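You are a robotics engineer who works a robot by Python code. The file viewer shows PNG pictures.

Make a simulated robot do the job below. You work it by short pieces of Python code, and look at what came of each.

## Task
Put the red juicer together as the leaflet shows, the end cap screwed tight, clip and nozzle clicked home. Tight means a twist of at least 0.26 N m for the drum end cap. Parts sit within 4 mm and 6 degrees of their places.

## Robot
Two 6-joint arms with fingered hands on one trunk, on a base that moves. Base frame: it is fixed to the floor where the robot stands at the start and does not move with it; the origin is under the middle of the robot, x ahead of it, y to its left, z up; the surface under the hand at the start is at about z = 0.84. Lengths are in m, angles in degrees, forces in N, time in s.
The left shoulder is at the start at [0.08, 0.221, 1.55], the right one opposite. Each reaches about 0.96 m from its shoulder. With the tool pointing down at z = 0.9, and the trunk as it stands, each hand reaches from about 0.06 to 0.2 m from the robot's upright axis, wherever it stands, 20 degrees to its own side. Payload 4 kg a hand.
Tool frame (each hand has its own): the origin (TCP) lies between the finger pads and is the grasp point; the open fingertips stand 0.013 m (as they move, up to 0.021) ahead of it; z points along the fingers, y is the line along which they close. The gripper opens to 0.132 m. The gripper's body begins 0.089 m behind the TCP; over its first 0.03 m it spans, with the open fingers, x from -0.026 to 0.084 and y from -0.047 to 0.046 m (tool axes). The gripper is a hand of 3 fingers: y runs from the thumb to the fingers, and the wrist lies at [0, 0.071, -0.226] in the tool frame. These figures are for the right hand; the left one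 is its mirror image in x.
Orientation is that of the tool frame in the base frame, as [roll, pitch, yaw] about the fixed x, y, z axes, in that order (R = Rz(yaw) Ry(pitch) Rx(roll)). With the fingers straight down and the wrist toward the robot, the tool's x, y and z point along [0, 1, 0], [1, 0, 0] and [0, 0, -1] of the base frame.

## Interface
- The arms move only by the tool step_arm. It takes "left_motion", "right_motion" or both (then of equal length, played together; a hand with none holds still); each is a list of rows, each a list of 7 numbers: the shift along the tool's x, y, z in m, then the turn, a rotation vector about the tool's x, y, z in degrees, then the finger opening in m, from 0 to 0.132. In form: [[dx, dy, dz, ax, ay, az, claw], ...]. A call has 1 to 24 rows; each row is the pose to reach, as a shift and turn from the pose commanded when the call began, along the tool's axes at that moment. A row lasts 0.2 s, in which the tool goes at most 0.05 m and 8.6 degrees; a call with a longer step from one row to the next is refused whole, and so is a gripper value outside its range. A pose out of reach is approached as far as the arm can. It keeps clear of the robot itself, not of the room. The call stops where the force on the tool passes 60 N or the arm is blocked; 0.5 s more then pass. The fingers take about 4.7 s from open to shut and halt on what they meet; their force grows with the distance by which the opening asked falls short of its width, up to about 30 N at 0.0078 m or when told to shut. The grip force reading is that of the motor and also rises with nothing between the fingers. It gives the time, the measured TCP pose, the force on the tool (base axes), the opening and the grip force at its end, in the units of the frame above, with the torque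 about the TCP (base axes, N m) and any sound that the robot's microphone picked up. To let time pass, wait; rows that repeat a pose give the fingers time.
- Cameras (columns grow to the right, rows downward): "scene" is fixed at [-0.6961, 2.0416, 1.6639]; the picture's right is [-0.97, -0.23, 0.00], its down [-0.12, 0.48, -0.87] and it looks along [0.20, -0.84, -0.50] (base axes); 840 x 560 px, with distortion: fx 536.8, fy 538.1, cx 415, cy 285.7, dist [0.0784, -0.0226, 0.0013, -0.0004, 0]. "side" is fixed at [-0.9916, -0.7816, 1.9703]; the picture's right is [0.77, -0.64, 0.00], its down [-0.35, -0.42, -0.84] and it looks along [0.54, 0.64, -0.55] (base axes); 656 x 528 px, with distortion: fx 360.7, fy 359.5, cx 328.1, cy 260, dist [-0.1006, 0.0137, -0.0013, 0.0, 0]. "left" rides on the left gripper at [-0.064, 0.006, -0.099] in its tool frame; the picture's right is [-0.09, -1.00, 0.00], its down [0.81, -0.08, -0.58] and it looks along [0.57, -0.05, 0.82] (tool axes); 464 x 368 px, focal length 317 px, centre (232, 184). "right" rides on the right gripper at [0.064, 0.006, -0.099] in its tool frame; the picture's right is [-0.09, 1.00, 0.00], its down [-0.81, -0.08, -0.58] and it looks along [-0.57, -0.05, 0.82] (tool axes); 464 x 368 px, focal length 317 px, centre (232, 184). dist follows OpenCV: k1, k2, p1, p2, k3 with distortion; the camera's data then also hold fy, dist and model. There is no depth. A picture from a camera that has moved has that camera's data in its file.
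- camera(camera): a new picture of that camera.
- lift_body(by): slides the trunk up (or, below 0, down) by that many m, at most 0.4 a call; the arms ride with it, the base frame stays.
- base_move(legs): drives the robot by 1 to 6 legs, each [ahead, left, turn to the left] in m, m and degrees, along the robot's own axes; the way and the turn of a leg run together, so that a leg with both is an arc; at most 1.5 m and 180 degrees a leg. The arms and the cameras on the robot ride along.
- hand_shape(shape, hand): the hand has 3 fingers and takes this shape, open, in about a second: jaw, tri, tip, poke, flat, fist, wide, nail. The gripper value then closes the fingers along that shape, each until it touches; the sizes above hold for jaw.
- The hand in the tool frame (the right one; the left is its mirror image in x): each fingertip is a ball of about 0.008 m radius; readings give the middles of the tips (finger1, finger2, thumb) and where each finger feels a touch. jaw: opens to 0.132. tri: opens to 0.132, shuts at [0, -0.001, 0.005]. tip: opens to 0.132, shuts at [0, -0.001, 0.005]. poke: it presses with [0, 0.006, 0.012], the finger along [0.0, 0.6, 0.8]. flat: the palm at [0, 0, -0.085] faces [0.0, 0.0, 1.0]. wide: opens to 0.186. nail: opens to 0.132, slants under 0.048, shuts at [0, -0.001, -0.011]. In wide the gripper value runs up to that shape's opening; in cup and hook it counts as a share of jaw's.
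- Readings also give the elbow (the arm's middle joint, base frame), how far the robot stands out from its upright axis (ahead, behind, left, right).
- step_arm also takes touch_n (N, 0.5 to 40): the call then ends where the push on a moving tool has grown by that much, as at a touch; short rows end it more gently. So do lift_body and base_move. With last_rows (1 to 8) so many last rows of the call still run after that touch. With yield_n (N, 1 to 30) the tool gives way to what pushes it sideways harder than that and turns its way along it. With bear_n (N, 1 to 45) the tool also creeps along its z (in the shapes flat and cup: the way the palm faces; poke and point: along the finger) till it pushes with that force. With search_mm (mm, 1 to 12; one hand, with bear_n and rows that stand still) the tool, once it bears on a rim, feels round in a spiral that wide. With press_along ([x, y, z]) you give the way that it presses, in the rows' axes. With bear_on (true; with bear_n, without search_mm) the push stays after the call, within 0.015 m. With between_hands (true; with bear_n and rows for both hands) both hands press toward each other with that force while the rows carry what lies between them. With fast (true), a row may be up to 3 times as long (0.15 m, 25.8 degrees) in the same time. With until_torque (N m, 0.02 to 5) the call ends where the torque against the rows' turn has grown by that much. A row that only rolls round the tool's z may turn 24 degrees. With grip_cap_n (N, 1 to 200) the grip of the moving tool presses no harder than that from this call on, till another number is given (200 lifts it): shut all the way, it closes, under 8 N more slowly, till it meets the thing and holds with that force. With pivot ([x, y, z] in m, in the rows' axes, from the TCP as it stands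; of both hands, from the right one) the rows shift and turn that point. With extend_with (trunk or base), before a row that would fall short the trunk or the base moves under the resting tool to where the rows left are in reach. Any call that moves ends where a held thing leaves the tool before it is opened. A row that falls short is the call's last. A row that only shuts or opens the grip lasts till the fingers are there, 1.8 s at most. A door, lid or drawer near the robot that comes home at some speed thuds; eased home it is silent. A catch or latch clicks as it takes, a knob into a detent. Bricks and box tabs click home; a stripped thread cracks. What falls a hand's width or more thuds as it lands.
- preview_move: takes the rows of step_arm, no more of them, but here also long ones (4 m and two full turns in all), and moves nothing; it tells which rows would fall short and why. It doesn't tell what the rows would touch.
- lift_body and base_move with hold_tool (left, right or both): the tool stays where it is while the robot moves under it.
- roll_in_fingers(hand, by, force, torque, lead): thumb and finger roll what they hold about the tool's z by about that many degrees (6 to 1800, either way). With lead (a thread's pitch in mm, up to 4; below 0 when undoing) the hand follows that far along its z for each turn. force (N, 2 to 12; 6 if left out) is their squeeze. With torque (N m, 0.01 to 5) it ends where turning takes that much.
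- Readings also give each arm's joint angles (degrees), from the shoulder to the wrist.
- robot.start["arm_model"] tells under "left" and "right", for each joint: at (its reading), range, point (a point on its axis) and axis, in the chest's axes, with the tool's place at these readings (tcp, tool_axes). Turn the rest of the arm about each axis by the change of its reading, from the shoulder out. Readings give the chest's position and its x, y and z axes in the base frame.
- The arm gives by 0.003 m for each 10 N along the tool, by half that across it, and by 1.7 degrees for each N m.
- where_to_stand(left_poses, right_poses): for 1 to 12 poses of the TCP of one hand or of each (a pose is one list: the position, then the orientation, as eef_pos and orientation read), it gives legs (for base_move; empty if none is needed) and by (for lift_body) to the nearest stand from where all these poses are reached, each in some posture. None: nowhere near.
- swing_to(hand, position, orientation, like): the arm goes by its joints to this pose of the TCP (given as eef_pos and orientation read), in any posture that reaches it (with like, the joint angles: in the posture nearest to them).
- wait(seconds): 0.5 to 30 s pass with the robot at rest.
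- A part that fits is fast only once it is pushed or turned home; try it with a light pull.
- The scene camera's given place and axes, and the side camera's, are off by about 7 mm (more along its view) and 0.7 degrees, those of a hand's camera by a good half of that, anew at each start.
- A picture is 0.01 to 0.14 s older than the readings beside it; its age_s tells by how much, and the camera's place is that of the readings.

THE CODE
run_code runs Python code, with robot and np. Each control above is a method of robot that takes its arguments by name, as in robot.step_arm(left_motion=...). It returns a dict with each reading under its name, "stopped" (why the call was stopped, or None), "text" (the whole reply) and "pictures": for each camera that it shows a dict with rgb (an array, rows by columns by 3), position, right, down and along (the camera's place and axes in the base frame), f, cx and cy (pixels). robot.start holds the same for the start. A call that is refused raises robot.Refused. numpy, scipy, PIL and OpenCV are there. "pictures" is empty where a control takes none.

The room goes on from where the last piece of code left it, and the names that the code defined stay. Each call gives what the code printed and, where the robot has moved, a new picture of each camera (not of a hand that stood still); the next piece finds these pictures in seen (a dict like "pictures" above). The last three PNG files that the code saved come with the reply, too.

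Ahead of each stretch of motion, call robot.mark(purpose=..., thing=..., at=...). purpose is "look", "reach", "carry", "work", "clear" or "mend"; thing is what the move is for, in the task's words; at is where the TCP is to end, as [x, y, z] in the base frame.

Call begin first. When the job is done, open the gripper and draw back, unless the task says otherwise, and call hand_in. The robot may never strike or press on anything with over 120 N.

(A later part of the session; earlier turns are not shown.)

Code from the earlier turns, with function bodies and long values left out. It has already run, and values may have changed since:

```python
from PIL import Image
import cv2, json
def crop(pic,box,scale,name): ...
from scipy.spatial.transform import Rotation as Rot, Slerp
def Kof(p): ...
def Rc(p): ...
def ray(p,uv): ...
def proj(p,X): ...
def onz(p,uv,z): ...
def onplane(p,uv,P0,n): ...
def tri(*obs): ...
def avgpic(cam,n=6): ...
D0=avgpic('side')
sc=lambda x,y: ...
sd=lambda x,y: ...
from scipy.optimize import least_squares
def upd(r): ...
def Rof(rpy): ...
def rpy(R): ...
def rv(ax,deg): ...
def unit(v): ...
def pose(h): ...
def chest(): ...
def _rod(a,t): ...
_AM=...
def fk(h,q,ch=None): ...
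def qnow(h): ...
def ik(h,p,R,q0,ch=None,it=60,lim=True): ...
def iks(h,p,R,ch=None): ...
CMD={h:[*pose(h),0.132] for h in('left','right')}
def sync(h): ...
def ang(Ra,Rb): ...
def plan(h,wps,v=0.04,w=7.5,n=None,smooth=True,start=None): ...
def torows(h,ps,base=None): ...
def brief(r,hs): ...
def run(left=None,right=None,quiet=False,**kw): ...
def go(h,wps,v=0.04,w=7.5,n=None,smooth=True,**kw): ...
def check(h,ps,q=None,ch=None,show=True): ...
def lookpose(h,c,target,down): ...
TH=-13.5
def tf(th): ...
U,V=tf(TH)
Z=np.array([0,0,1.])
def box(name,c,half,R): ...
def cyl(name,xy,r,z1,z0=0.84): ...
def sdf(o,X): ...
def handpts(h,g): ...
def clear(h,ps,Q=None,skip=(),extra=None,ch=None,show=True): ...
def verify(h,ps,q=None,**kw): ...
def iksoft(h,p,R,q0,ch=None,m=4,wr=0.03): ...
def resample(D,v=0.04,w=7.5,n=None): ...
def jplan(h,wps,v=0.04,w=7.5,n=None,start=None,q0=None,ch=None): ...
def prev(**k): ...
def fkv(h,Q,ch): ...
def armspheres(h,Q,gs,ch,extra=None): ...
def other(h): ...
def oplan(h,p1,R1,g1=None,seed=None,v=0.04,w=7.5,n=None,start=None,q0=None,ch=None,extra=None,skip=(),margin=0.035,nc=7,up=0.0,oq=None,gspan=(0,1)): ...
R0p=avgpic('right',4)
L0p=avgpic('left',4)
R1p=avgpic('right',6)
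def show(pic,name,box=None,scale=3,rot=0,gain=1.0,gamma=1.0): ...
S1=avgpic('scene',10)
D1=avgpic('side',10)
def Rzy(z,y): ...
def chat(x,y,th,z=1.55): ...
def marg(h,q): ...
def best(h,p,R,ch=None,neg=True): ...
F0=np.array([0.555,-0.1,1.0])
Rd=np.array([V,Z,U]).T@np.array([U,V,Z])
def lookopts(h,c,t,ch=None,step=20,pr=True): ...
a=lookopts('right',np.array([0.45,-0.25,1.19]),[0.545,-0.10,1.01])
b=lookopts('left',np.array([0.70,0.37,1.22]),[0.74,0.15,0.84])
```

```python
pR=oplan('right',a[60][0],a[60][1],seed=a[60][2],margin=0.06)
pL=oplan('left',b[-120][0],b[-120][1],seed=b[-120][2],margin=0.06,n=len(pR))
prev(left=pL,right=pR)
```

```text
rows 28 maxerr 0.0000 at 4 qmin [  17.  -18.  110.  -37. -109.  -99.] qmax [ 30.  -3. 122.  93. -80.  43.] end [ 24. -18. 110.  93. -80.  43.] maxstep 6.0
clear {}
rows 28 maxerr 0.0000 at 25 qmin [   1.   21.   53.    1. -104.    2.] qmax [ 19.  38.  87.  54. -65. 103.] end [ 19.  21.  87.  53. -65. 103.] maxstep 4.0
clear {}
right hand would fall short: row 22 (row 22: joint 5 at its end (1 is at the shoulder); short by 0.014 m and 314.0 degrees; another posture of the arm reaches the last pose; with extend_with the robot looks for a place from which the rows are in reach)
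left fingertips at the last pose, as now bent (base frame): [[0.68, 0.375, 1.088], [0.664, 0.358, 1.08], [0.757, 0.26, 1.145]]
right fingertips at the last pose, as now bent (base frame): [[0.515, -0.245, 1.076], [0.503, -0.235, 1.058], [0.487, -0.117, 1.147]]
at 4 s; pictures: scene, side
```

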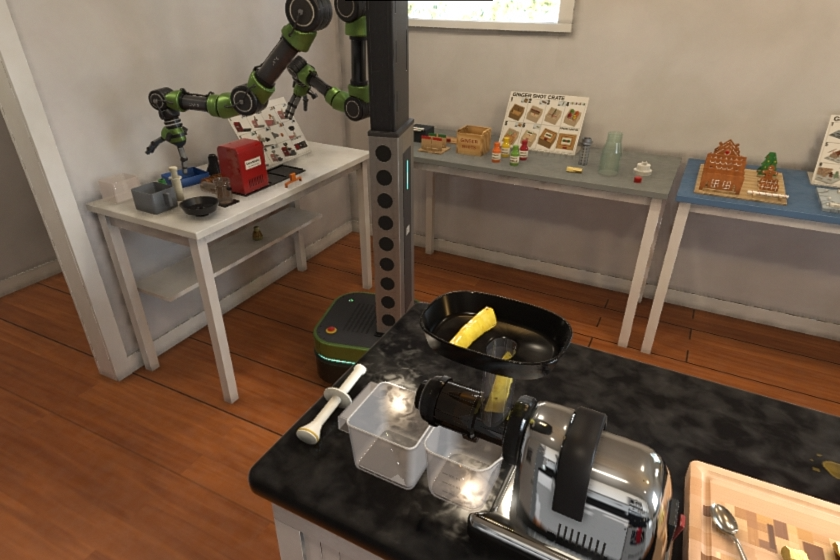

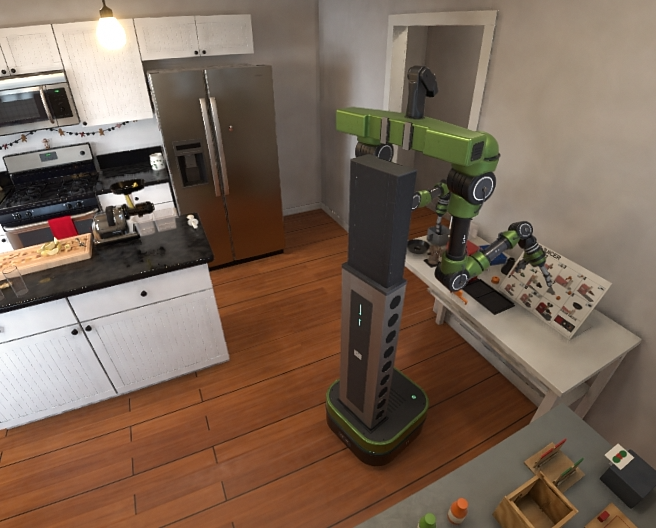

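```python
def torows(h,ps,base=None):
    p0,R0,_=base or CMD[h];out=[];last=np.zeros(3)
    for p,R,g in ps:
        r=np.degrees(Rot.from_matrix(R0.T@R).as_rotvec());n=np.linalg.norm(r)
        if n>1:
            r2=r*(n-360)/n
            if np.linalg.norm(r2-last)<np.linalg.norm(r-last): r=r2
        last=r;out.append([*map(float,R0.T@(p-p0)),*map(float,r),float(g)])
    return out
def mark(purpose,thing,at): robot.mark(purpose=purpose,thing=thing,at=[round(float(x),4) for x in at])
mark('reach','drum',pR[-1][0])
r=run(left=pL,right=pR)
R2p=avgpic('right',5);L2p=avgpic('left',5)
show(R2p,'a.png',scale=3,gain=1.4,gamma=0.7)
show(L2p,'b.png',scale=3,gain=1.1,gamma=0.8)
```

```text
left p [0.7116 0.3136 1.1174] o [-154.6   19.1 -132.4] F [ 0.2  0.4 -0.9] M [0.02 0.04 0.01] w 0.1318 gf 0.1 q [ 19.  20.  89.  53. -66. 104.]
right p [ 0.4947 -0.1813  1.1081] o [-125.2  -48.7  -37.1] F [ 0.7 -0.2 -0.6] M [-0.01 -0.01 -0.02] w 0.1321 gf 0.0 q [ 25. -19. 111.  93. -81.  43.]
  t 11.6 stopped None {"left joints allow a turn about the tool's z of": [90.0, -50.0], "right joints allow a turn about the tool's z of": [40.0, -240.0]}
at 12 s; pictures: scene, right, left, side, a.png, b.png
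```

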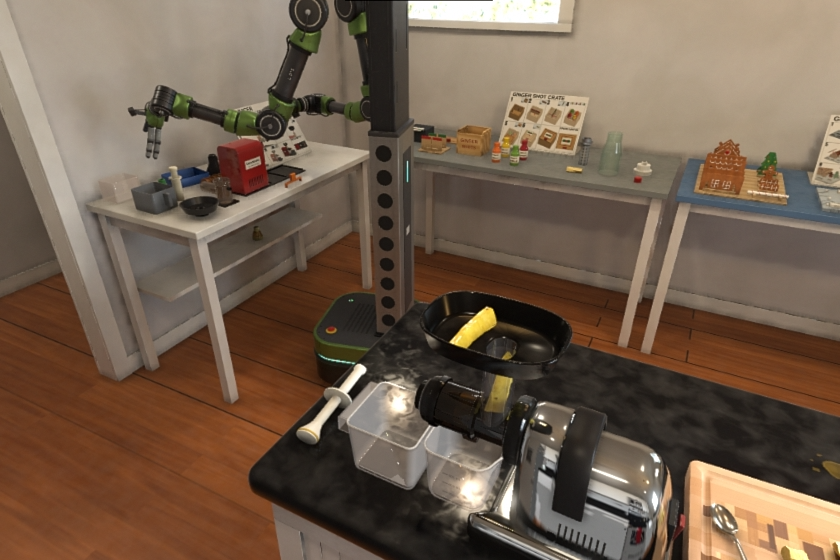

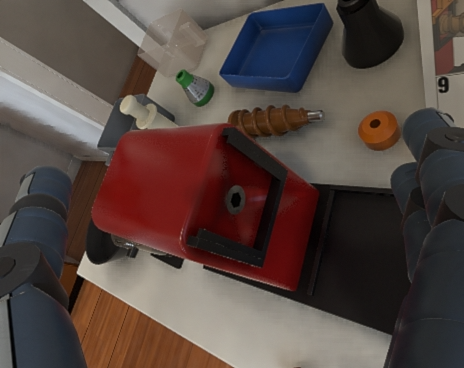

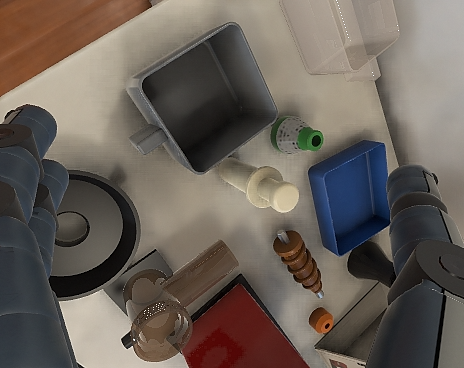

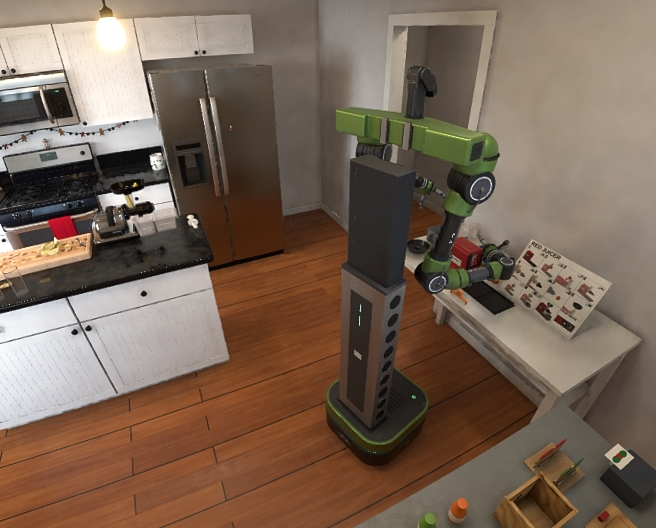

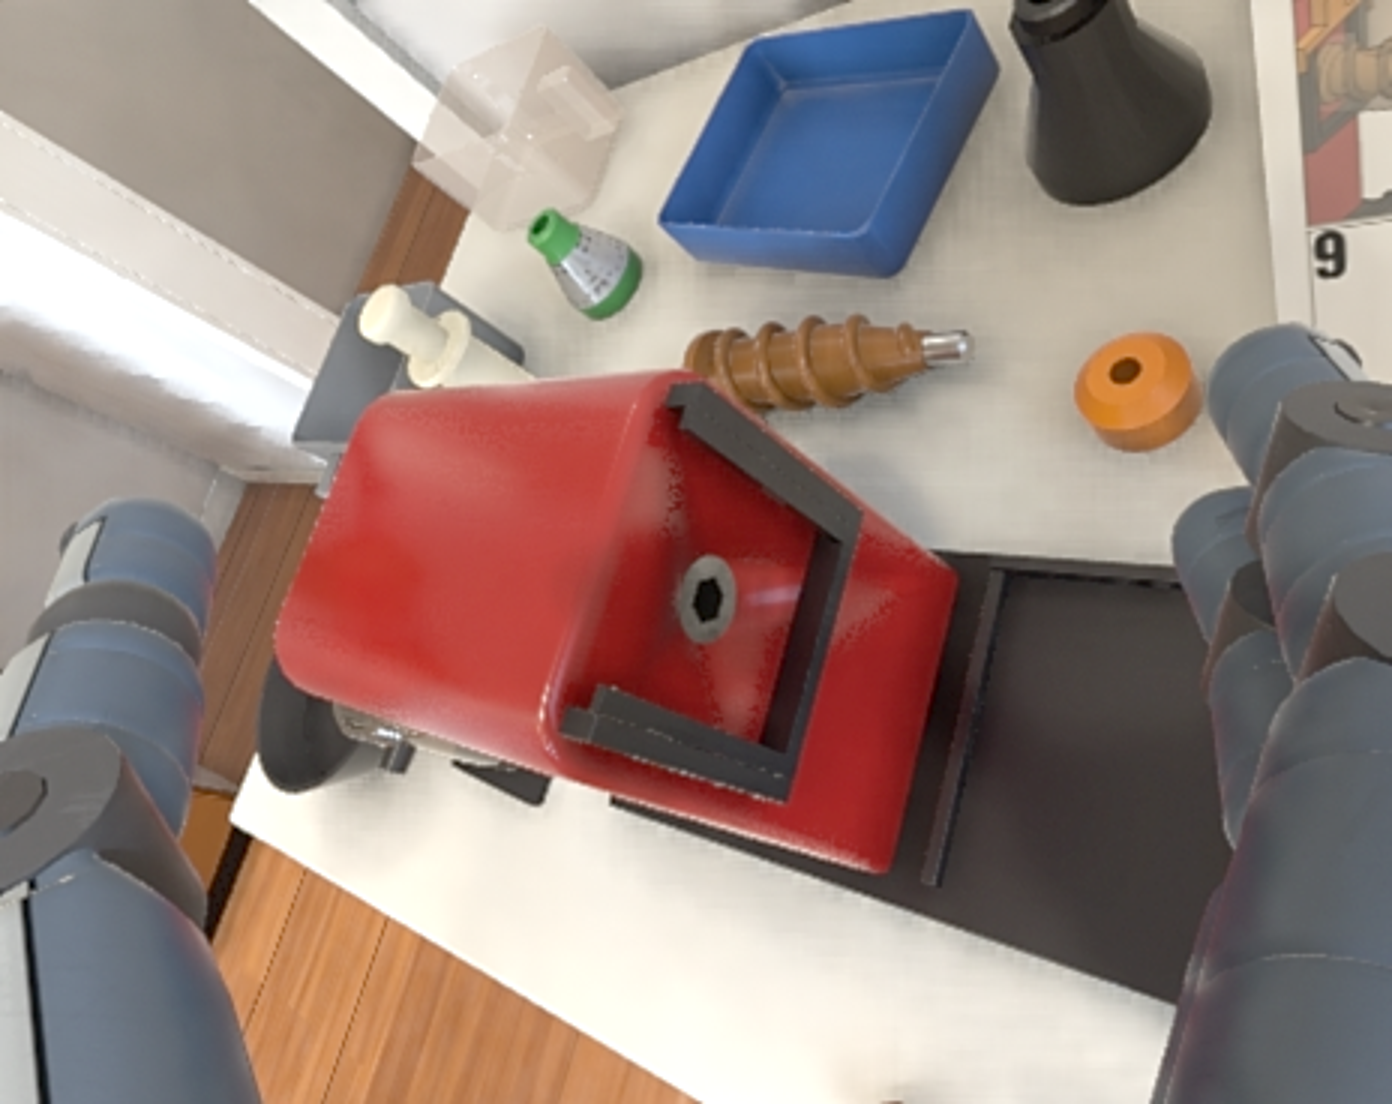

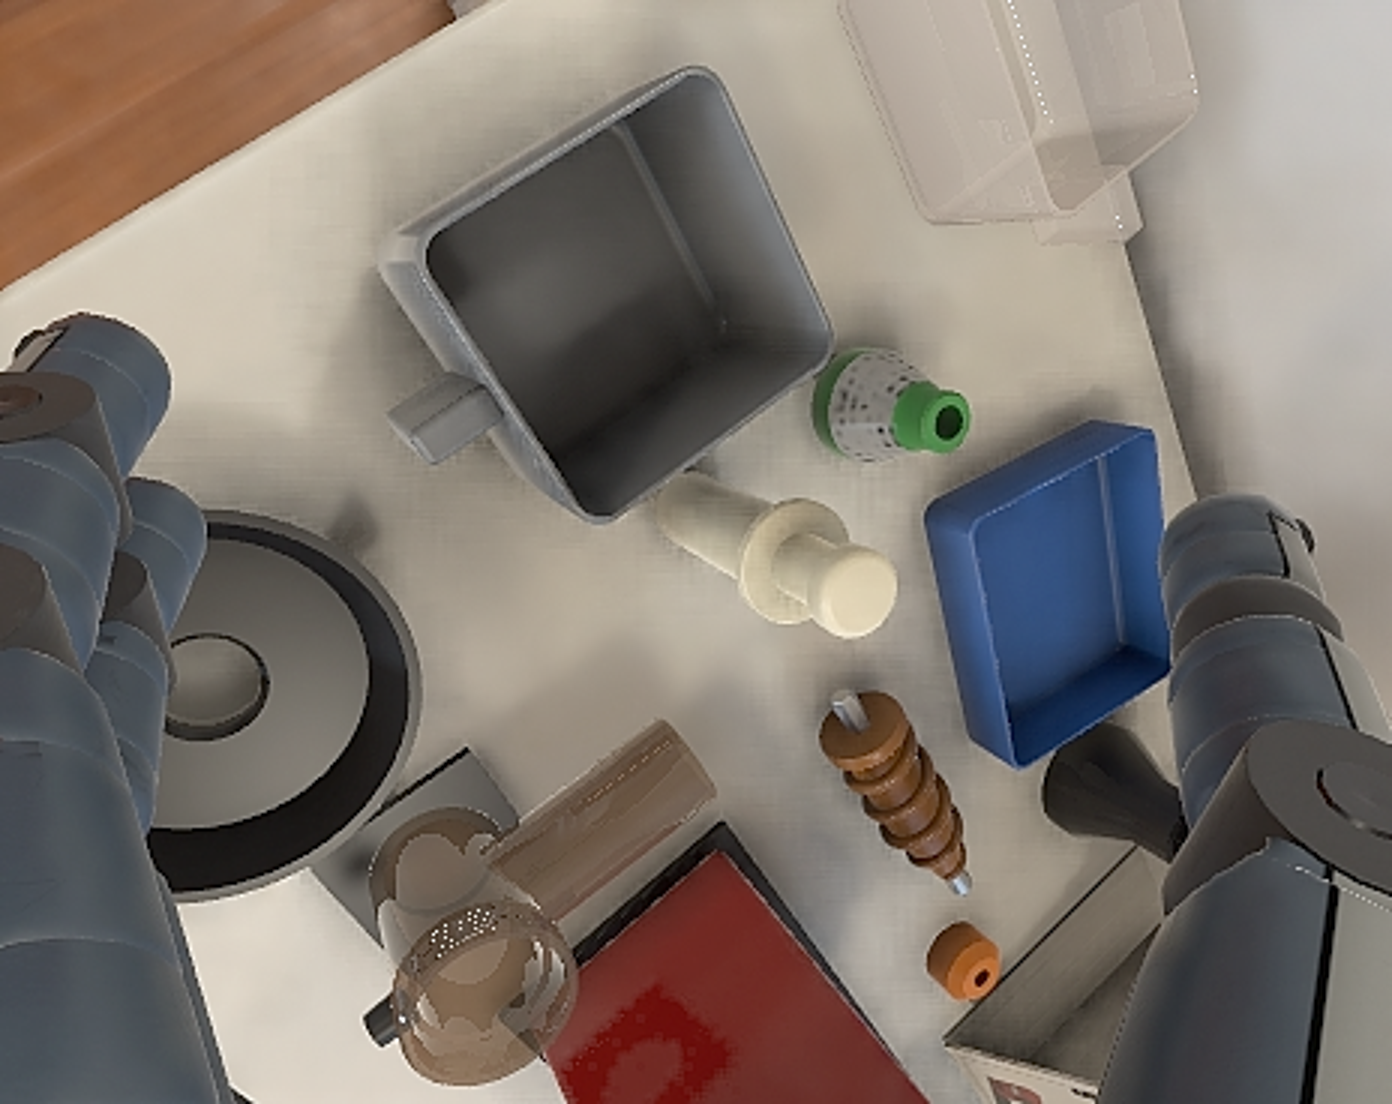

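```python
from PIL import ImageDraw
def zoom(pic,name,box,scale,gain=1.0,gamma=1.0,lines=(),pts=()):
    im=Image.fromarray((np.clip(pic['rgb']/255.*gain,0,1)**gamma*255).astype(np.uint8)).crop(box)
    im=im.resize((int(im.width*scale),int(im.height*scale)),Image.BICUBIC);d=ImageDraw.Draw(im)
    T=lambda X:[tuple(x) for x in (proj(pic,X)-box[:2])*scale]
    for L in lines: d.line(T(L),fill=(0,255,255),width=1)
    for X in pts:
        x,y=T(X)[0];d.line([(x-5,y),(x+5,y)],fill=(0,255,0));d.line([(x,y-5),(x,y+5)],fill=(0,255,0))
    im.save(name)
R2p=avgpic('right',12)
zoom(R2p,'a.png',(170,115,330,305),7,1.6,0.6)
zoom(L2p,'b.png',(90,225,260,368),8,1.1,0.9)
```

```text
at 12 s; pictures: a.png, b.png
```

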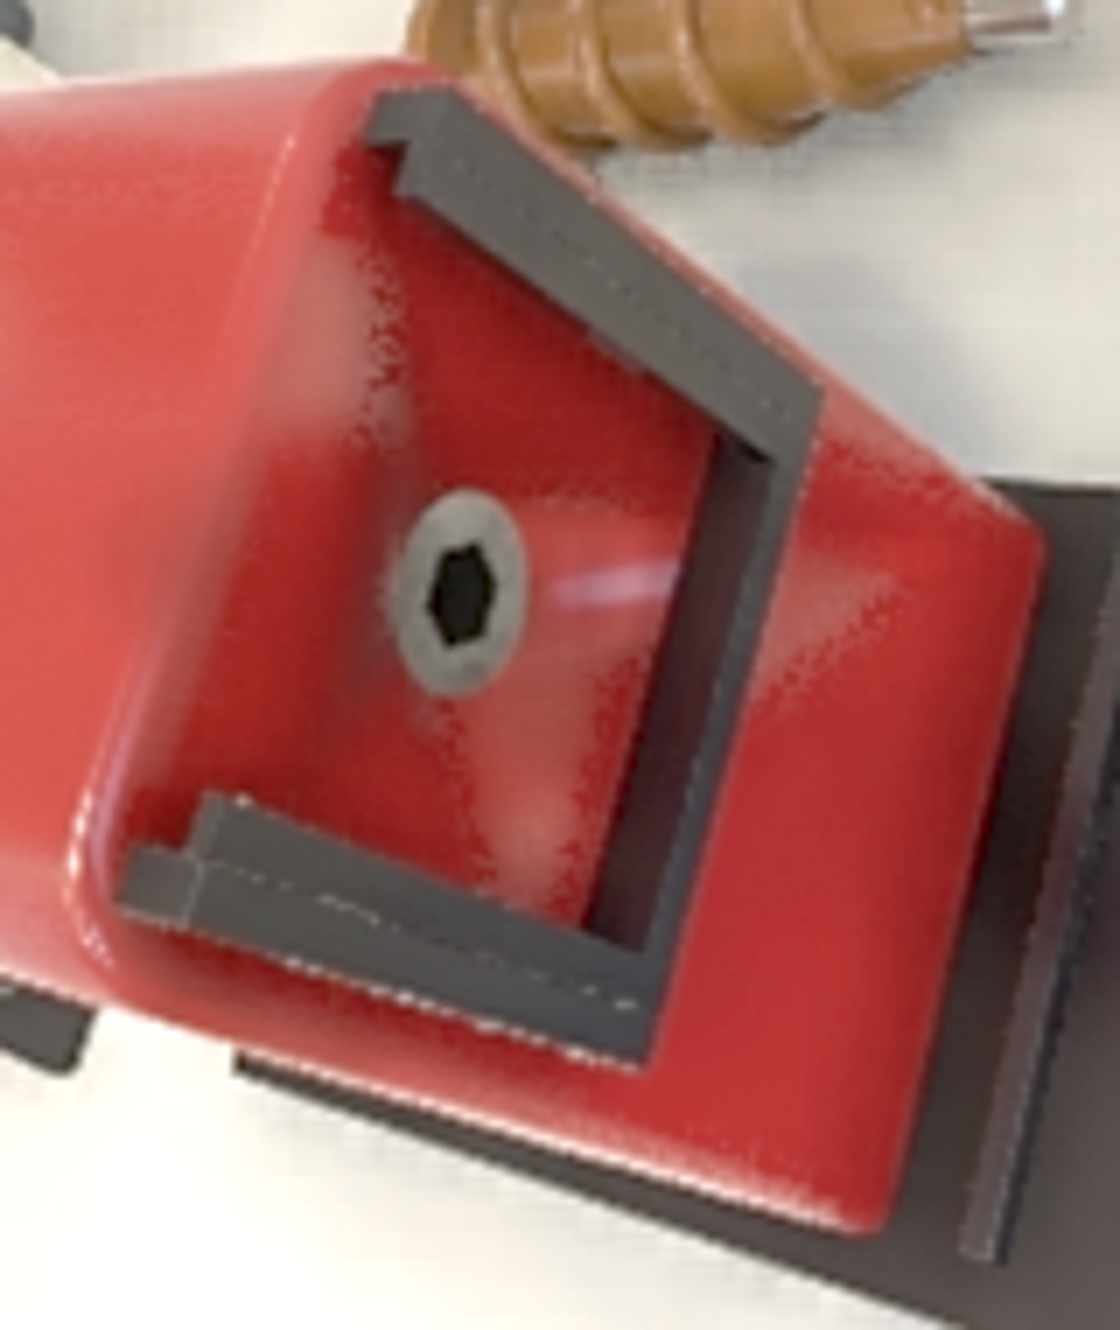

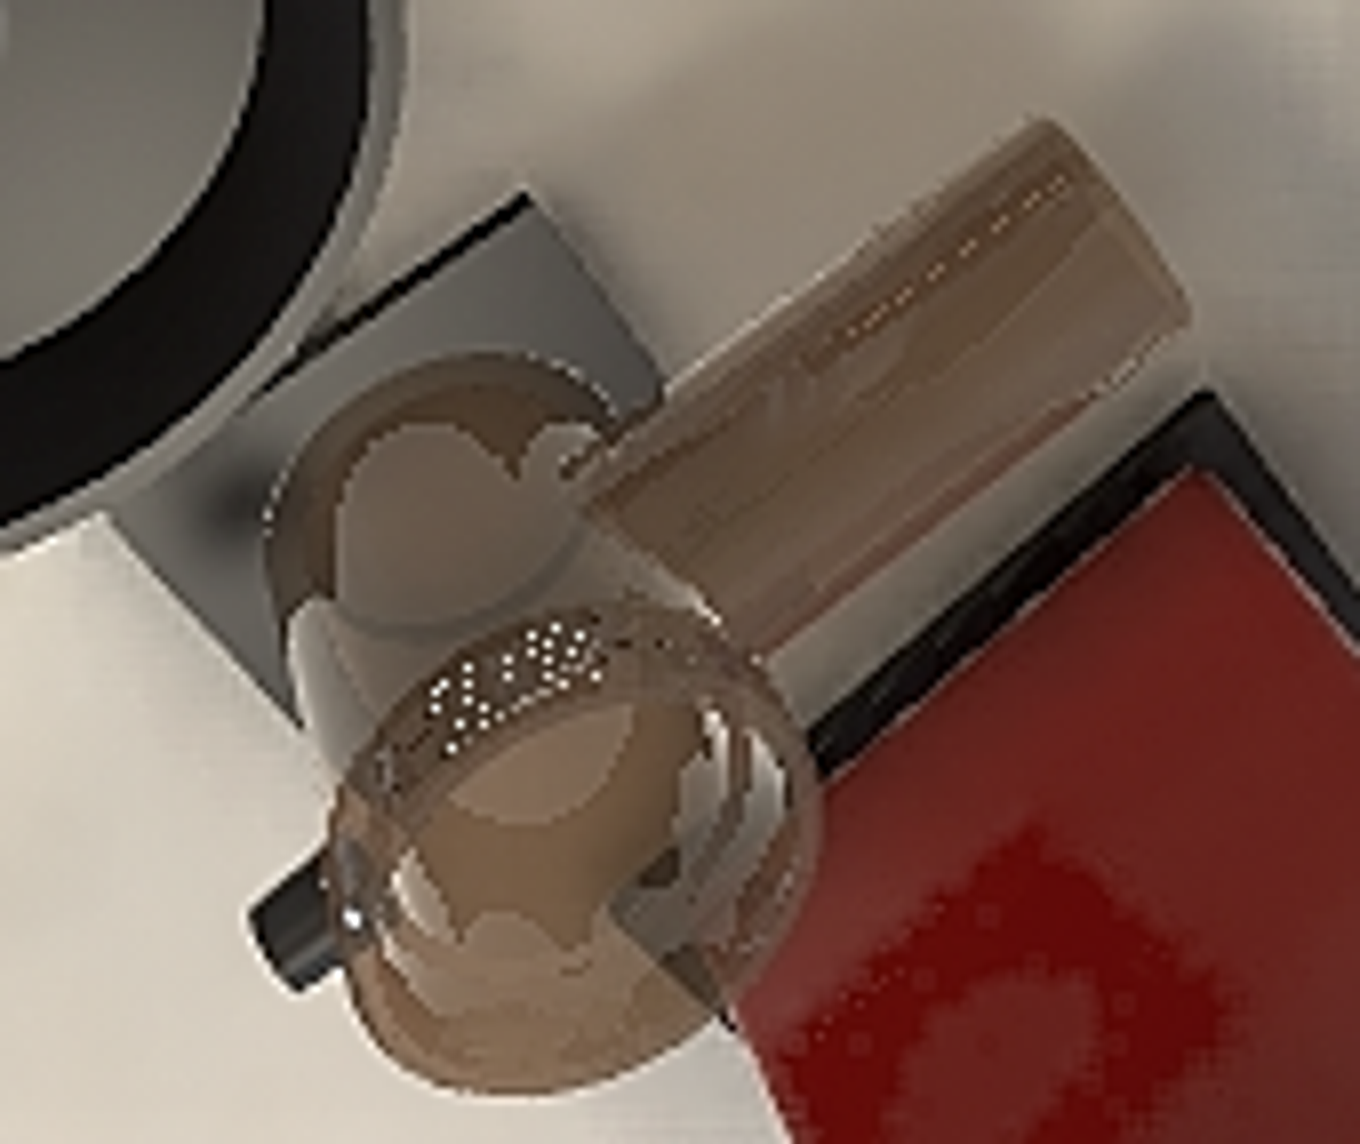

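```python
VIEWS={'R0':(R0p,'right'),'R1':(R1p,'right'),'R2':(R2p,'right'),'L0':(L0p,'left'),'L2':(L2p,'left'),'S':(S1,'scene'),'D':(D0,'side')}
PAR={};PRI={};OB=[]
def par(name,val,sig=None):
    PAR[name]=np.atleast_1d(np.array(val,float)); PRI[name]=(PAR[name].copy(),np.array(sig if sig is not None else 1.0))
for c,(a_,b_) in {'right':(.003,.3),'left':(.003,.3),'scene':(.008,.5),'side':(.008,.5)}.items(): par('t_'+c,[0,0,0],a_);par('r_'+c,[0,0,0],np.radians(b_))
def cal(pic,cam,Pm=None,vn=None):
    Pm=Pm or PAR;M=Rc(pic).T;q=dict(pic);t=Pm['t_'+cam];r=Pm['r_'+cam]
    if vn and 'e_'+vn in Pm: t=t+Pm['e_'+vn][:3];r=r+Pm['e_'+vn][3:]
    q['position']=pic['position']+M@t;M=M@cv2.Rodrigues(r)[0];q['right'],q['down'],q['along']=M.T;return q
def addview(n,pic,cam):
    VIEWS[n]=(pic,cam)
    if cam in('left','right'): par('e_'+n,np.zeros(6),[.0004]*3+[np.radians(.1)]*3)
for n,(p_,c_) in list(VIEWS.items()): addview(n,p_,c_)
def CV(n): return cal(*VIEWS[n],vn=n)
def free(name,**obs):
    X,_=tri(*[(VIEWS[k][0],uv) for k,uv in obs.items()]);par(name,X)
    for k,uv in obs.items(): OB.append((k,np.array(uv,float),name,0.7))
_n=[0]
def ob(view,uv,expr,s=0.6):
    if '?' in expr: _n[0]+=1;par('s%d'%_n[0],0.0,10.);expr=expr.replace('?','s%d'%_n[0])
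    OB.append((view,np.array(uv,float),expr,s))
def env(Pm):
    E={k:(v[0] if len(v)==1 else v) for k,v in Pm.items()};u,v=tf(np.degrees(E['th']))
    E.update(np=np,Z=Z,tf=tf,J=lambda a,b,c:E['J0']+a*u+b*v+c*Z,JT=lambda a,b,c:np.array([E['J0'][0],E['J0'][1],E['zT']])+a*u+b*v+c*Z)
    if 'dr' in E:
        u2,v2=tf(np.degrees(E['dr'][2]));E['DR']=lambda a,b,c:np.array([E['dr'][0],E['dr'][1],E['zT']])+a*u2+b*v2+c*Z
    return E
_cc={}
def solve(pr=(),thr=1.3):
    ks=list(PAR);ix=np.cumsum([0]+[len(PAR[k]) for k in ks])
    un=lambda x:{k:x[a:b] for k,a,b in zip(ks,ix,ix[1:])}
    for o in OB: _cc.setdefault(o[2],compile(o[2],'e','eval'))
    byv={}
    for i,o in enumerate(OB): byv.setdefault(o[0],[]).append(i)
    uv=np.array([o[1] for o in OB]);sg=np.array([o[3] for o in OB])[:,None]
    m0=np.concatenate([PRI[k][0] for k in ks]);s0=np.concatenate([PRI[k][1]*np.ones(len(PAR[k])) for k in ks])
    def res(x):
        Pm=un(x);E=env(Pm);X=np.array([eval(_cc[o[2]],E) for o in OB]);out=np.zeros_like(uv)
        for k,I in byv.items(): out[I]=proj(cal(*VIEWS[k],Pm,k),X[I])
        return out-uv
    sol=least_squares(lambda x:np.r_[(res(x)/sg).ravel(),(x-m0)/s0],np.concatenate([PAR[k] for k in ks]),loss='soft_l1',f_scale=2,x_scale=0.01,max_nfev=40)
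    PAR.update(un(sol.x));sd_=un(np.sqrt(np.diag(np.linalg.pinv(sol.jac.T@sol.jac))));e=res(sol.x)
    print('rms',np.sqrt((e**2).mean()).round(2),[(o[0],o[2],x.round(1)) for o,x in zip(OB,e) if np.linalg.norm(x)>thr])
    for k in pr: print(k,PAR[k],'+-',sd_[k])
zz=lambda x0,y0,s:(lambda x,y:(x0+x/s,y0+y/s))
z3=zz(0,0,3);z25=zz(0,0,2.5);r1=lambda x,y:(464-x/3.5,368-y/3.5);sc=zz(80,70,5);sd=zz(395,190,5);s10=zz(150,130,10);d11=zz(400,210,11)
par('J0',[0.555,-0.095,1.0]);par('th',np.radians(-14));par('zT',0.84,0.004)
for k,v in dict(zt=.035,wo=.05,ws=.042,wl=.034,ds=.007,dt=.01,zl=-.035,zb=-.043,wp=.07,ub=-.15,uf=.25,zp=.005).items(): par(k,v,0.05)
PRI['zp']=(np.array([0.005]),np.array(0.002))
free('noz',R0=z25(655,314),R1=r1(27,965),R2=z3(1125,371),L2=z3(982,977),D=d11(1055,742))
free('scr',R2=z3(542,228),L2=z3(949,421),S=s10(116,493))
free('pus',R2=z3(379,313),L2=z3(859,594),S=s10(231,372))
free('augt',R2=z3(967,346),L2=z3(962,886),R0=z25(787,64))
free('capt',R2=z3(1047,-3),S=s10(622,248),D=d11(1232,540))
free('lTR',S=sc(1018,135),D=sd(1085,467))
free('lBR',S=sc(1155,408),D=sd(876,745),R1=r1(1503,1137))
free('nine',R0=z25(631,606),R2=z3(1330,254))
a7=zz(170,115,7)
for uv,e in [((462,593),'J(0,0,0)'),((115,905),'J(0,-wo,zt)'),((133,847),'J(0,-ws,zt)'),((188,850),'J(ds,-ws,zt)'),((205,793),'J(ds,-wl,zt)'),((648,1065),'J(dt,-wo,zb)'),((643,950),'J(dt,-wl,zl)'),((380,92),'J(0,wo,zt)'),((363,143),'J(0,ws,zt)'),((408,145),'J(ds,ws,zt)'),((394,192),'J(ds,wl,zt)'),((445,88),'J(dt,wo,zt)'),((822,395),'J(dt,wo,zb)'),((772,460),'J(dt,wl,zl)'),((715,432),'J(0,?,zl)'),((583,928),'J(0,?,zl)'),((236,1073),'JT(ub,-wp,0)')]: ob('R2',a7(*uv),e)
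ob('R2',z3(1175,1002),'JT(?,-wp,0)');ob('R2',z3(940,551),'JT(?,wp,zp)');ob('R2',z3(1170,566),'JT(?,wp,zp)')
ob('R0',z25(410,667),'JT(uf,wp,zp)');ob('R0',z25(452,10),'JT(?,wp,zp)',1);ob('R1',r1(572,1220),'JT(uf,wp,zp)');ob('R1',r1(10,1197),'JT(?,wp,zp)',3)
b8=zz(90,225,8)
ob('L2',b8(1208,390),'JT(ub,wp,0)');ob('L2',b8(812,730),'JT(ub,?,0)')
ob('S',s10(960,660),'JT(ub,-wp,0)');ob('S',s10(1556,404),'JT(uf,-wp,zp/2)');ob('D',sd(499,623),'JT(uf,-wp,0)');ob('D',d11(1265,1048),'JT(uf,wp,zp/2)');ob('D',sd(222,407),'JT(ub,-wp,zp/2)')
par('dr',[0.572,0.157,np.radians(-15)]);par('fw',.04,.02);par('fh',.035,.02);par('ft',.005,.002)
ob('L2',b8(524,191),'DR(-fw,fh,0)');ob('L2',b8(532,206),'DR(-fw,fh,ft)');ob('L2',b8(300,363),'DR(-fw,?,ft)');ob('L2',b8(662,378),'DR(?,fh,ft)');ob('L2',b8(108,515),'DR(?,-fh,ft)');ob('L2',b8(298,727),'DR(?,-fh,ft)')
ob('R2',a7(72,1077),'DR(fw,-fh,0)');ob('R2',z3(456,766),'DR(?,-fh,0)');ob('S',s10(752,773),'DR(-fw,-fh,0)');ob('S',s10(895,712),'DR(fw,-fh,ft/2)');ob('D',d11(260,553),'DR(-fw,-fh,ft/2)');ob('D',d11(345,632),'DR(fw,-fh,0)')
solve('t_right r_right t_left r_left J0 th zT zt wo ws wl ds dt zl zb wp ub uf zp dr fw fh ft noz scr pus augt capt'.split());print(np.degrees(PAR['th']),np.degrees(PAR['dr'][2]))
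```

```text
rms 0.4 [('R0', 'JT(s6,wp,zp)', array([-1.4, -0.1])), ('R1', 'JT(s7,wp,zp)', array([ 0.1, -2.5]))]
t_right [ 0.0011 -0.0026 -0.0016] +- [0.0015 0.0012 0.0017]
r_right [ 0.008   0.0047 -0.0007] +- [0.0033 0.0031 0.0028]
t_left [ 0.     -0.0005 -0.0011] +- [0.0021 0.0023 0.0022]
r_left [-0.0008  0.0038 -0.0036] +- [0.0039 0.0038 0.0042]
J0 [ 0.5393 -0.0938  0.9916] +- [0.0014 0.0018 0.0026]
th [-0.2496] +- [0.003]
zT [0.8406] +- [0.0015]
zt [0.0387] +- [0.0009]
wo [0.0478] +- [0.0006]
ws [0.0411] +- [0.0005]
wl [0.0345] +- [0.0005]
ds [0.0077] +- [0.0005]
dt [0.0102] +- [0.0005]
zl [-0.0419] +- [0.001]
zb [-0.0499] +- [0.0013]
wp [0.0712] +- [0.0004]
ub [-0.1542] +- [0.0024]
uf [0.2495] +- [0.0022]
zp [0.0031] +- [0.0014]
dr [ 0.5582  0.1517 -0.313 ] +- [0.0015 0.0015 0.0102]
fw [0.0405] +- [0.001]
fh [0.0393] +- [0.0004]
ft [0.0039] +- [0.0014]
noz [ 0.6614 -0.1822  0.8647] +- [0.0011 0.0006 0.0014]
scr [0.8472 0.1323 0.9043] +- [0.0019 0.0016 0.0019]
pus [0.7521 0.1684 0.9733] +- [0.0016 0.0016 0.0018]
augt [ 0.6976 -0.1187  0.8602] +- [0.0012 0.0007 0.0018]
capt [ 0.8003 -0.1802  0.9234] +- [0.0035 0.0012 0.0029]
[-14.3033] -17.934189521201354
at 12 s; pictures: none, as the robot has not moved
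```

```python
def circ(c,n,r,N=40):
    n=unit(n);a=unit(np.cross(n,[0.3,0.2,0.9]));b=np.cross(n,a);t=np.linspace(0,2*np.pi,N)[:,None];return np.array(c)+r*(np.cos(t)*a+np.sin(t)*b)
def raydist(p,uv,c,ax):
    o,d=ray(p,uv);n=unit(np.cross(d,ax));t=np.linalg.lstsq(np.array([ax,-d]).T,o-c,rcond=None)[0];return round(float((o-c)@n),4),round(float(t[0]),4)
def refresh():
    global E,J,JT,TH,U,V,J0
    E=env(PAR);J=E['J'];JT=E['JT'];TH=np.degrees(E['th']);U,V=tf(TH);J0=E['J0']
refresh();DR=E['DR'];c=CV('L2');u2,v2=tf(np.degrees(E['dr'][2]))
for uv in [(265,530),(300,700),(330,830),(822,830),(740,990),(350,990)]: print('body',raydist(c,b8(*uv),DR(0,0,0),Z))
for hz in(.04,.045,.05):print([raydist(c,b8(*uv),DR(0,0,hz),v2) for uv in [(1035,120),(680,378),(1190,320),(770,655)]])
print([raydist(CV('S'),s10(*uv),DR(0,0,.045),v2) for uv in [(530,512),(520,590),(630,550),(640,632)]])
print('spout',tri((c,b8(273,952)),(CV('R2'),z3(394,767))))
L=[np.array([DR(a*.04,b*.04,.005) for a,b in[(1,1),(1,-1),(-1,-1),(-1,1),(1,1)]]),circ(DR(0,0,.005),Z,.028),circ(DR(0,0,.097),Z,.03),circ(DR(0,0,.08),Z,.03),circ(DR(0,.115,.047),v2,.019)]
zoom(c,'b.png',(90,225,260,368),7,1.1,0.9,L)
zoom(CV('S'),'a.png',(190,160,250,215),16,1.2,0.9,L)
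c=CV('R2')
for uv in [(460,546),(478,540),(495,588),(482,637),(442,648),(426,600),(440,553)]: X=onplane(c,a7(*uv),J0,U)-J0;print('hex',(X@V).round(4),X[2].round(4))
for uv in [(292,140),(130,650),(75,850),(90,940)]: X=onplane(c,a7(*uv),J0-0.002*U,U)-J0;print('top',(X@V).round(4),X[2].round(4))
```

```text
body (0.0289, -0.011)
body (0.0301, 0.0353)
body (0.0305, 0.0653)
body (-0.0292, 0.1097)
body (-0.0116, 0.1247)
body (0.0328, 0.0962)
[(-0.0162, 0.113), (-0.0167, 0.0435), (0.0248, 0.1143), (0.0259, 0.0315)]
[(-0.019, 0.1125), (-0.0195, 0.0437), (0.0216, 0.1139), (0.0226, 0.0318)]
[(-0.0218, 0.1121), (-0.0224, 0.044), (0.0184, 0.1135), (0.0194, 0.0321)]
[(0.0195, 0.1272), (-0.013, 0.1231), (0.0149, 0.0662), (-0.0167, 0.0503)]
spout (array([0.5168, 0.1654, 0.9058]), array([0.0009, 0.0009]))
hex 0.005 0.0029
hex 0.0069 -0.0
hex 0.0025 -0.0057
hex -0.0038 -0.0059
hex -0.0074 0.0007
hex -0.003 0.0059
hex 0.003 0.006
top 0.0374 0.0471
top -0.0225 0.0461
top -0.044 0.0446
top -0.0524 0.0387
at 12 s; pictures: b.png, a.png
```

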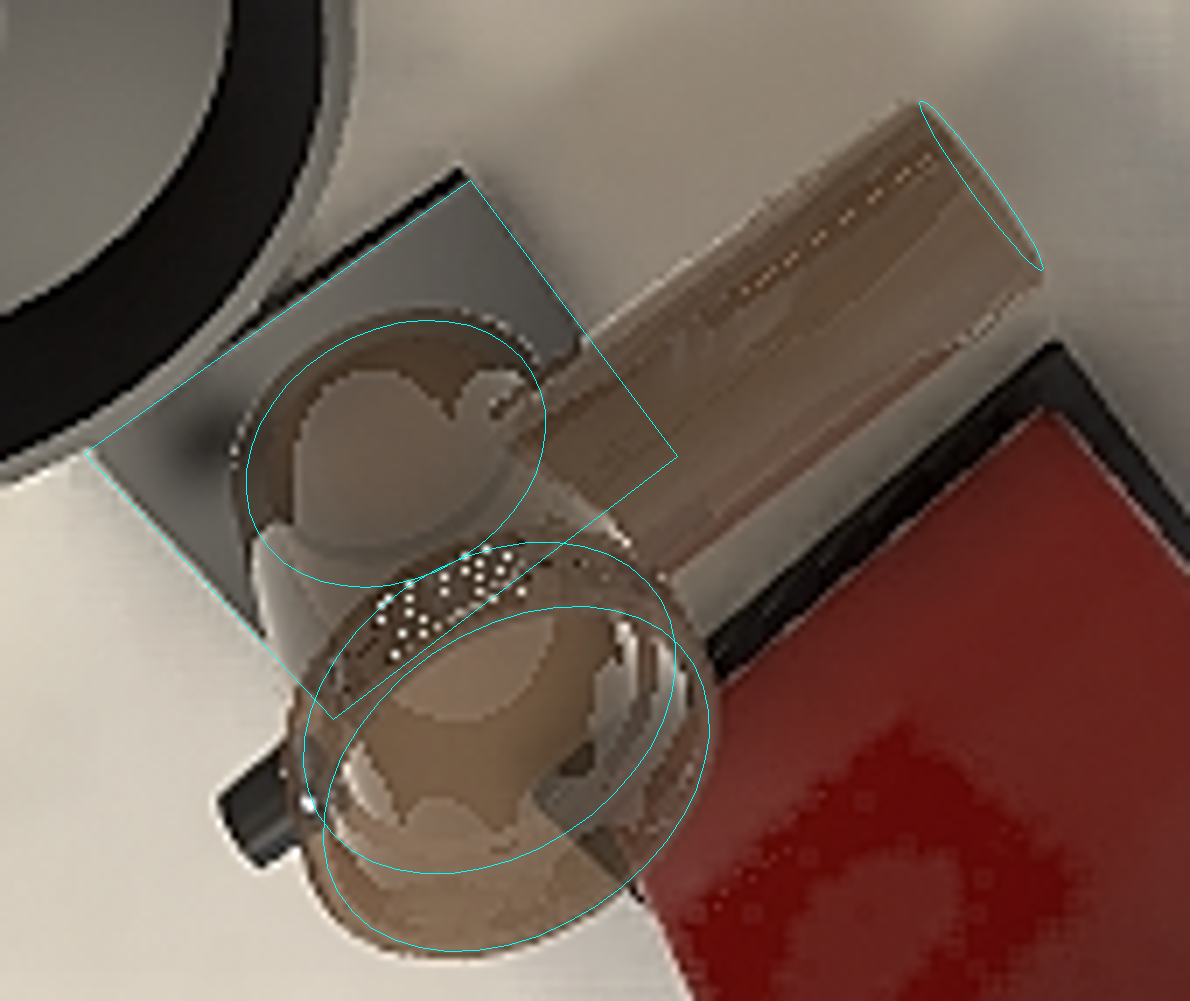

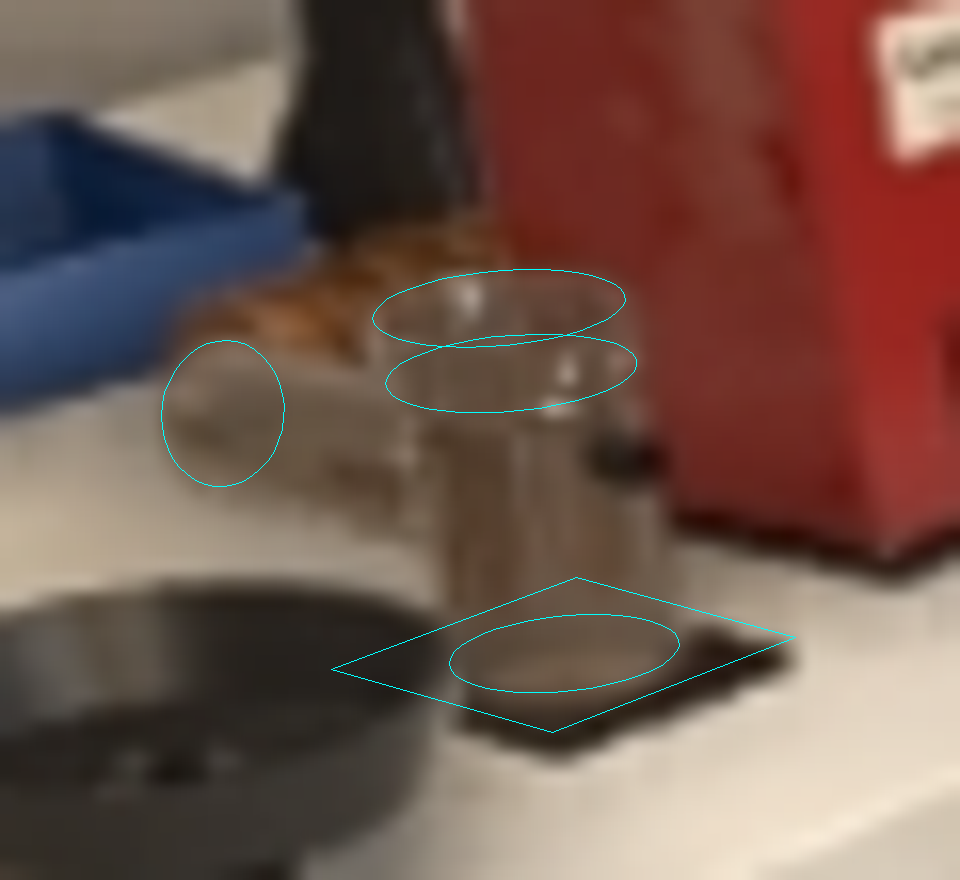

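```python
zT=E['zT'];RT=np.array([U,V,Z]).T
box('motor',J(-0.074,0,-0.05),[0.074,0.061,0.10],RT);box('bracket',J(0.005,0,-0.005),[0.006,0.048,0.045],RT)
lBL=onz(CV('R0'),z25(517,414),zT+.002);lBR=E['lBR'];lTR=E['lTR'];print(lBL,lBR,lTR)
lu=unit(lTR-lBR);lr=unit(lBR-lBL);ln=unit(np.cross(lr,lu));lu=np.cross(ln,lr)
box('leaflet',(lBL+lTR)/2,[0.21,0.15,0.004],np.array([lr,lu,ln]).T)
cyl('cap',E['capt'],0.036,0.925);cyl('nozzle',E['noz'],0.021,0.866);cyl('pusher',E['pus'],0.024,0.975);cyl('screen',E['scr'],0.027,0.905)
hop=onz(CV('L2'),z3(209,686),0.86);print('hop',hop);cyl('hopper',hop,0.072,0.89)
cyl('drum',DR(0,0,0),0.032,0.938);box('chute',DR(0,0.07,0.048),[.021,.044,.021],np.array([u2,v2,Z]).T)
jc=[onz(CV('L2'),z3(*uv),0.92) for uv in[(410,245),(708,57),(842,355),(592,533)]];print(jc);jc=np.mean(jc,0);box('jug',[jc[0],jc[1],0.88],[.055,.06,.04],RT)
print(onz(CV('L2'),z3(925,222),zT),onz(CV('R2'),z3(500,228),zT),onz(CV('L2'),z3(843,695),0.862))
cyl('bin',[0.99,0.22],0.08,0.93)
Rg=Rzy(-Z,u2);pg=DR(0,0,0.058);ppre=pg+[0,0,0.085]
print(best('right',pg,Rg),best('right',ppre,Rg))
pR=oplan('right',ppre,Rg,0.088,seed=best('right',ppre,Rg),margin=0.045)
verify('right',plan('right',[(pg,Rg)],start=pR[-1]),oplan.q);
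```

```text
[ 0.6123 -0.2265  0.8426] [ 0.5098 -0.6356  0.8413] [ 0.6507 -0.6713  1.1016]
hop [0.5822 0.2844 0.86  ]
[array([0.7416, 0.3383, 0.92  ]), array([0.8518, 0.3092, 0.92  ]), array([0.8229, 0.2019, 0.92  ]), array([0.7118, 0.2339, 0.92  ])]
[0.929  0.1682 0.8406] [0.9598 0.2705 0.8406] [0.7337 0.0455 0.862 ]
[-34.  32.  42.  34. -46. 124.] [-34.  28.  64.  27. -61. 135.]
rows 14 maxerr 0.0001 at 2 qmin [-34. -17.  64.  27. -78.  47.] qmax [ 20.  28. 117.  90. -61. 135.] end [-34.  28.  64.  27. -61. 135.] maxstep 11.0
clear {'motor': (0.028, 13, 'fing'), 'drum': (0.037, 13, 'fing')}
rows 4 maxerr 0.0001 at 2 qmin [-34.  28.  42.  28. -59. 124.] qmax [-34.  32.  61.  34. -46. 134.] end [-34.  32.  42.  34. -46. 124.] maxstep 8.0
clear {'table': (0.045, 3, 'fing'), 'motor': (0.026, 3, 'wrist'), 'hopper': (0.003, 3, 'fing'), 'drum': (0.011, 3, 'fing'), 'chute': (0.025, 2, 'fing')}
at 12 s; pictures: none, as the robot has not moved
```

```python
pg=DR(0,0,0.062)
pR=oplan('right',ppre,Rg,0.080,seed=best('right',ppre,Rg),margin=0.045,v=0.035,w=6.5)
mark('reach','drum',pg)
r=run(right=pR)
def snap(n,cam,k=4):
    addview(n,avgpic(cam,k),cam);POSE[n]=pose(cam) if cam in('left','right') else None;return CV(n)
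POSE={}
c=snap('R3','right')
def drummodel(O,a,cc):
    s=np.cross(cc,a);T=lambda x,y,z:O+x*s+y*cc+z*a
    return [np.array([T(i*.04,j*.04,k) for i,j in[(1,1),(1,-1),(-1,-1),(-1,1),(1,1)]]) for k in(0,.005)]+[circ(T(0,0,.005),a,.030),circ(T(0,0,.097),a,.0312),circ(T(0,.113,.048),cc,.0205)]
zoom(c,'a.png',(0,0,464,368),3,1.3,0.8,drummodel(DR(0,0,0),Z,v2));print(r['right_fingertips'])
```

```text
rows 16 maxerr 0.0000 at 5 qmin [-34. -17.  64.  27. -79.  46.] qmax [ 21.  28. 113.  91. -61. 135.] end [-34.  28.  64.  27. -61. 135.] maxstep 8.0
clear {'motor': (0.03, 15, 'fing'), 'drum': (0.035, 15, 'fing')}
right p [0.5549 0.1534 0.9842] o [179.8  -0.2 -17.8] F [0.6 0.6 0. ] M [-0.02  0.    0.03] w 0.0802 gf 0.1 q [-34.  26.  67.  26. -62. 136.]
  t 16.1 stopped None {"right joints allow a turn about the tool's z of": [20.0, -80.0]}
[[0.0113, 0.0479, 0.0047], [-0.0116, 0.0485, 0.0047], [0.0003, -0.0494, 0.0045]]
at 16 s; pictures: scene, right, side, a.png
```

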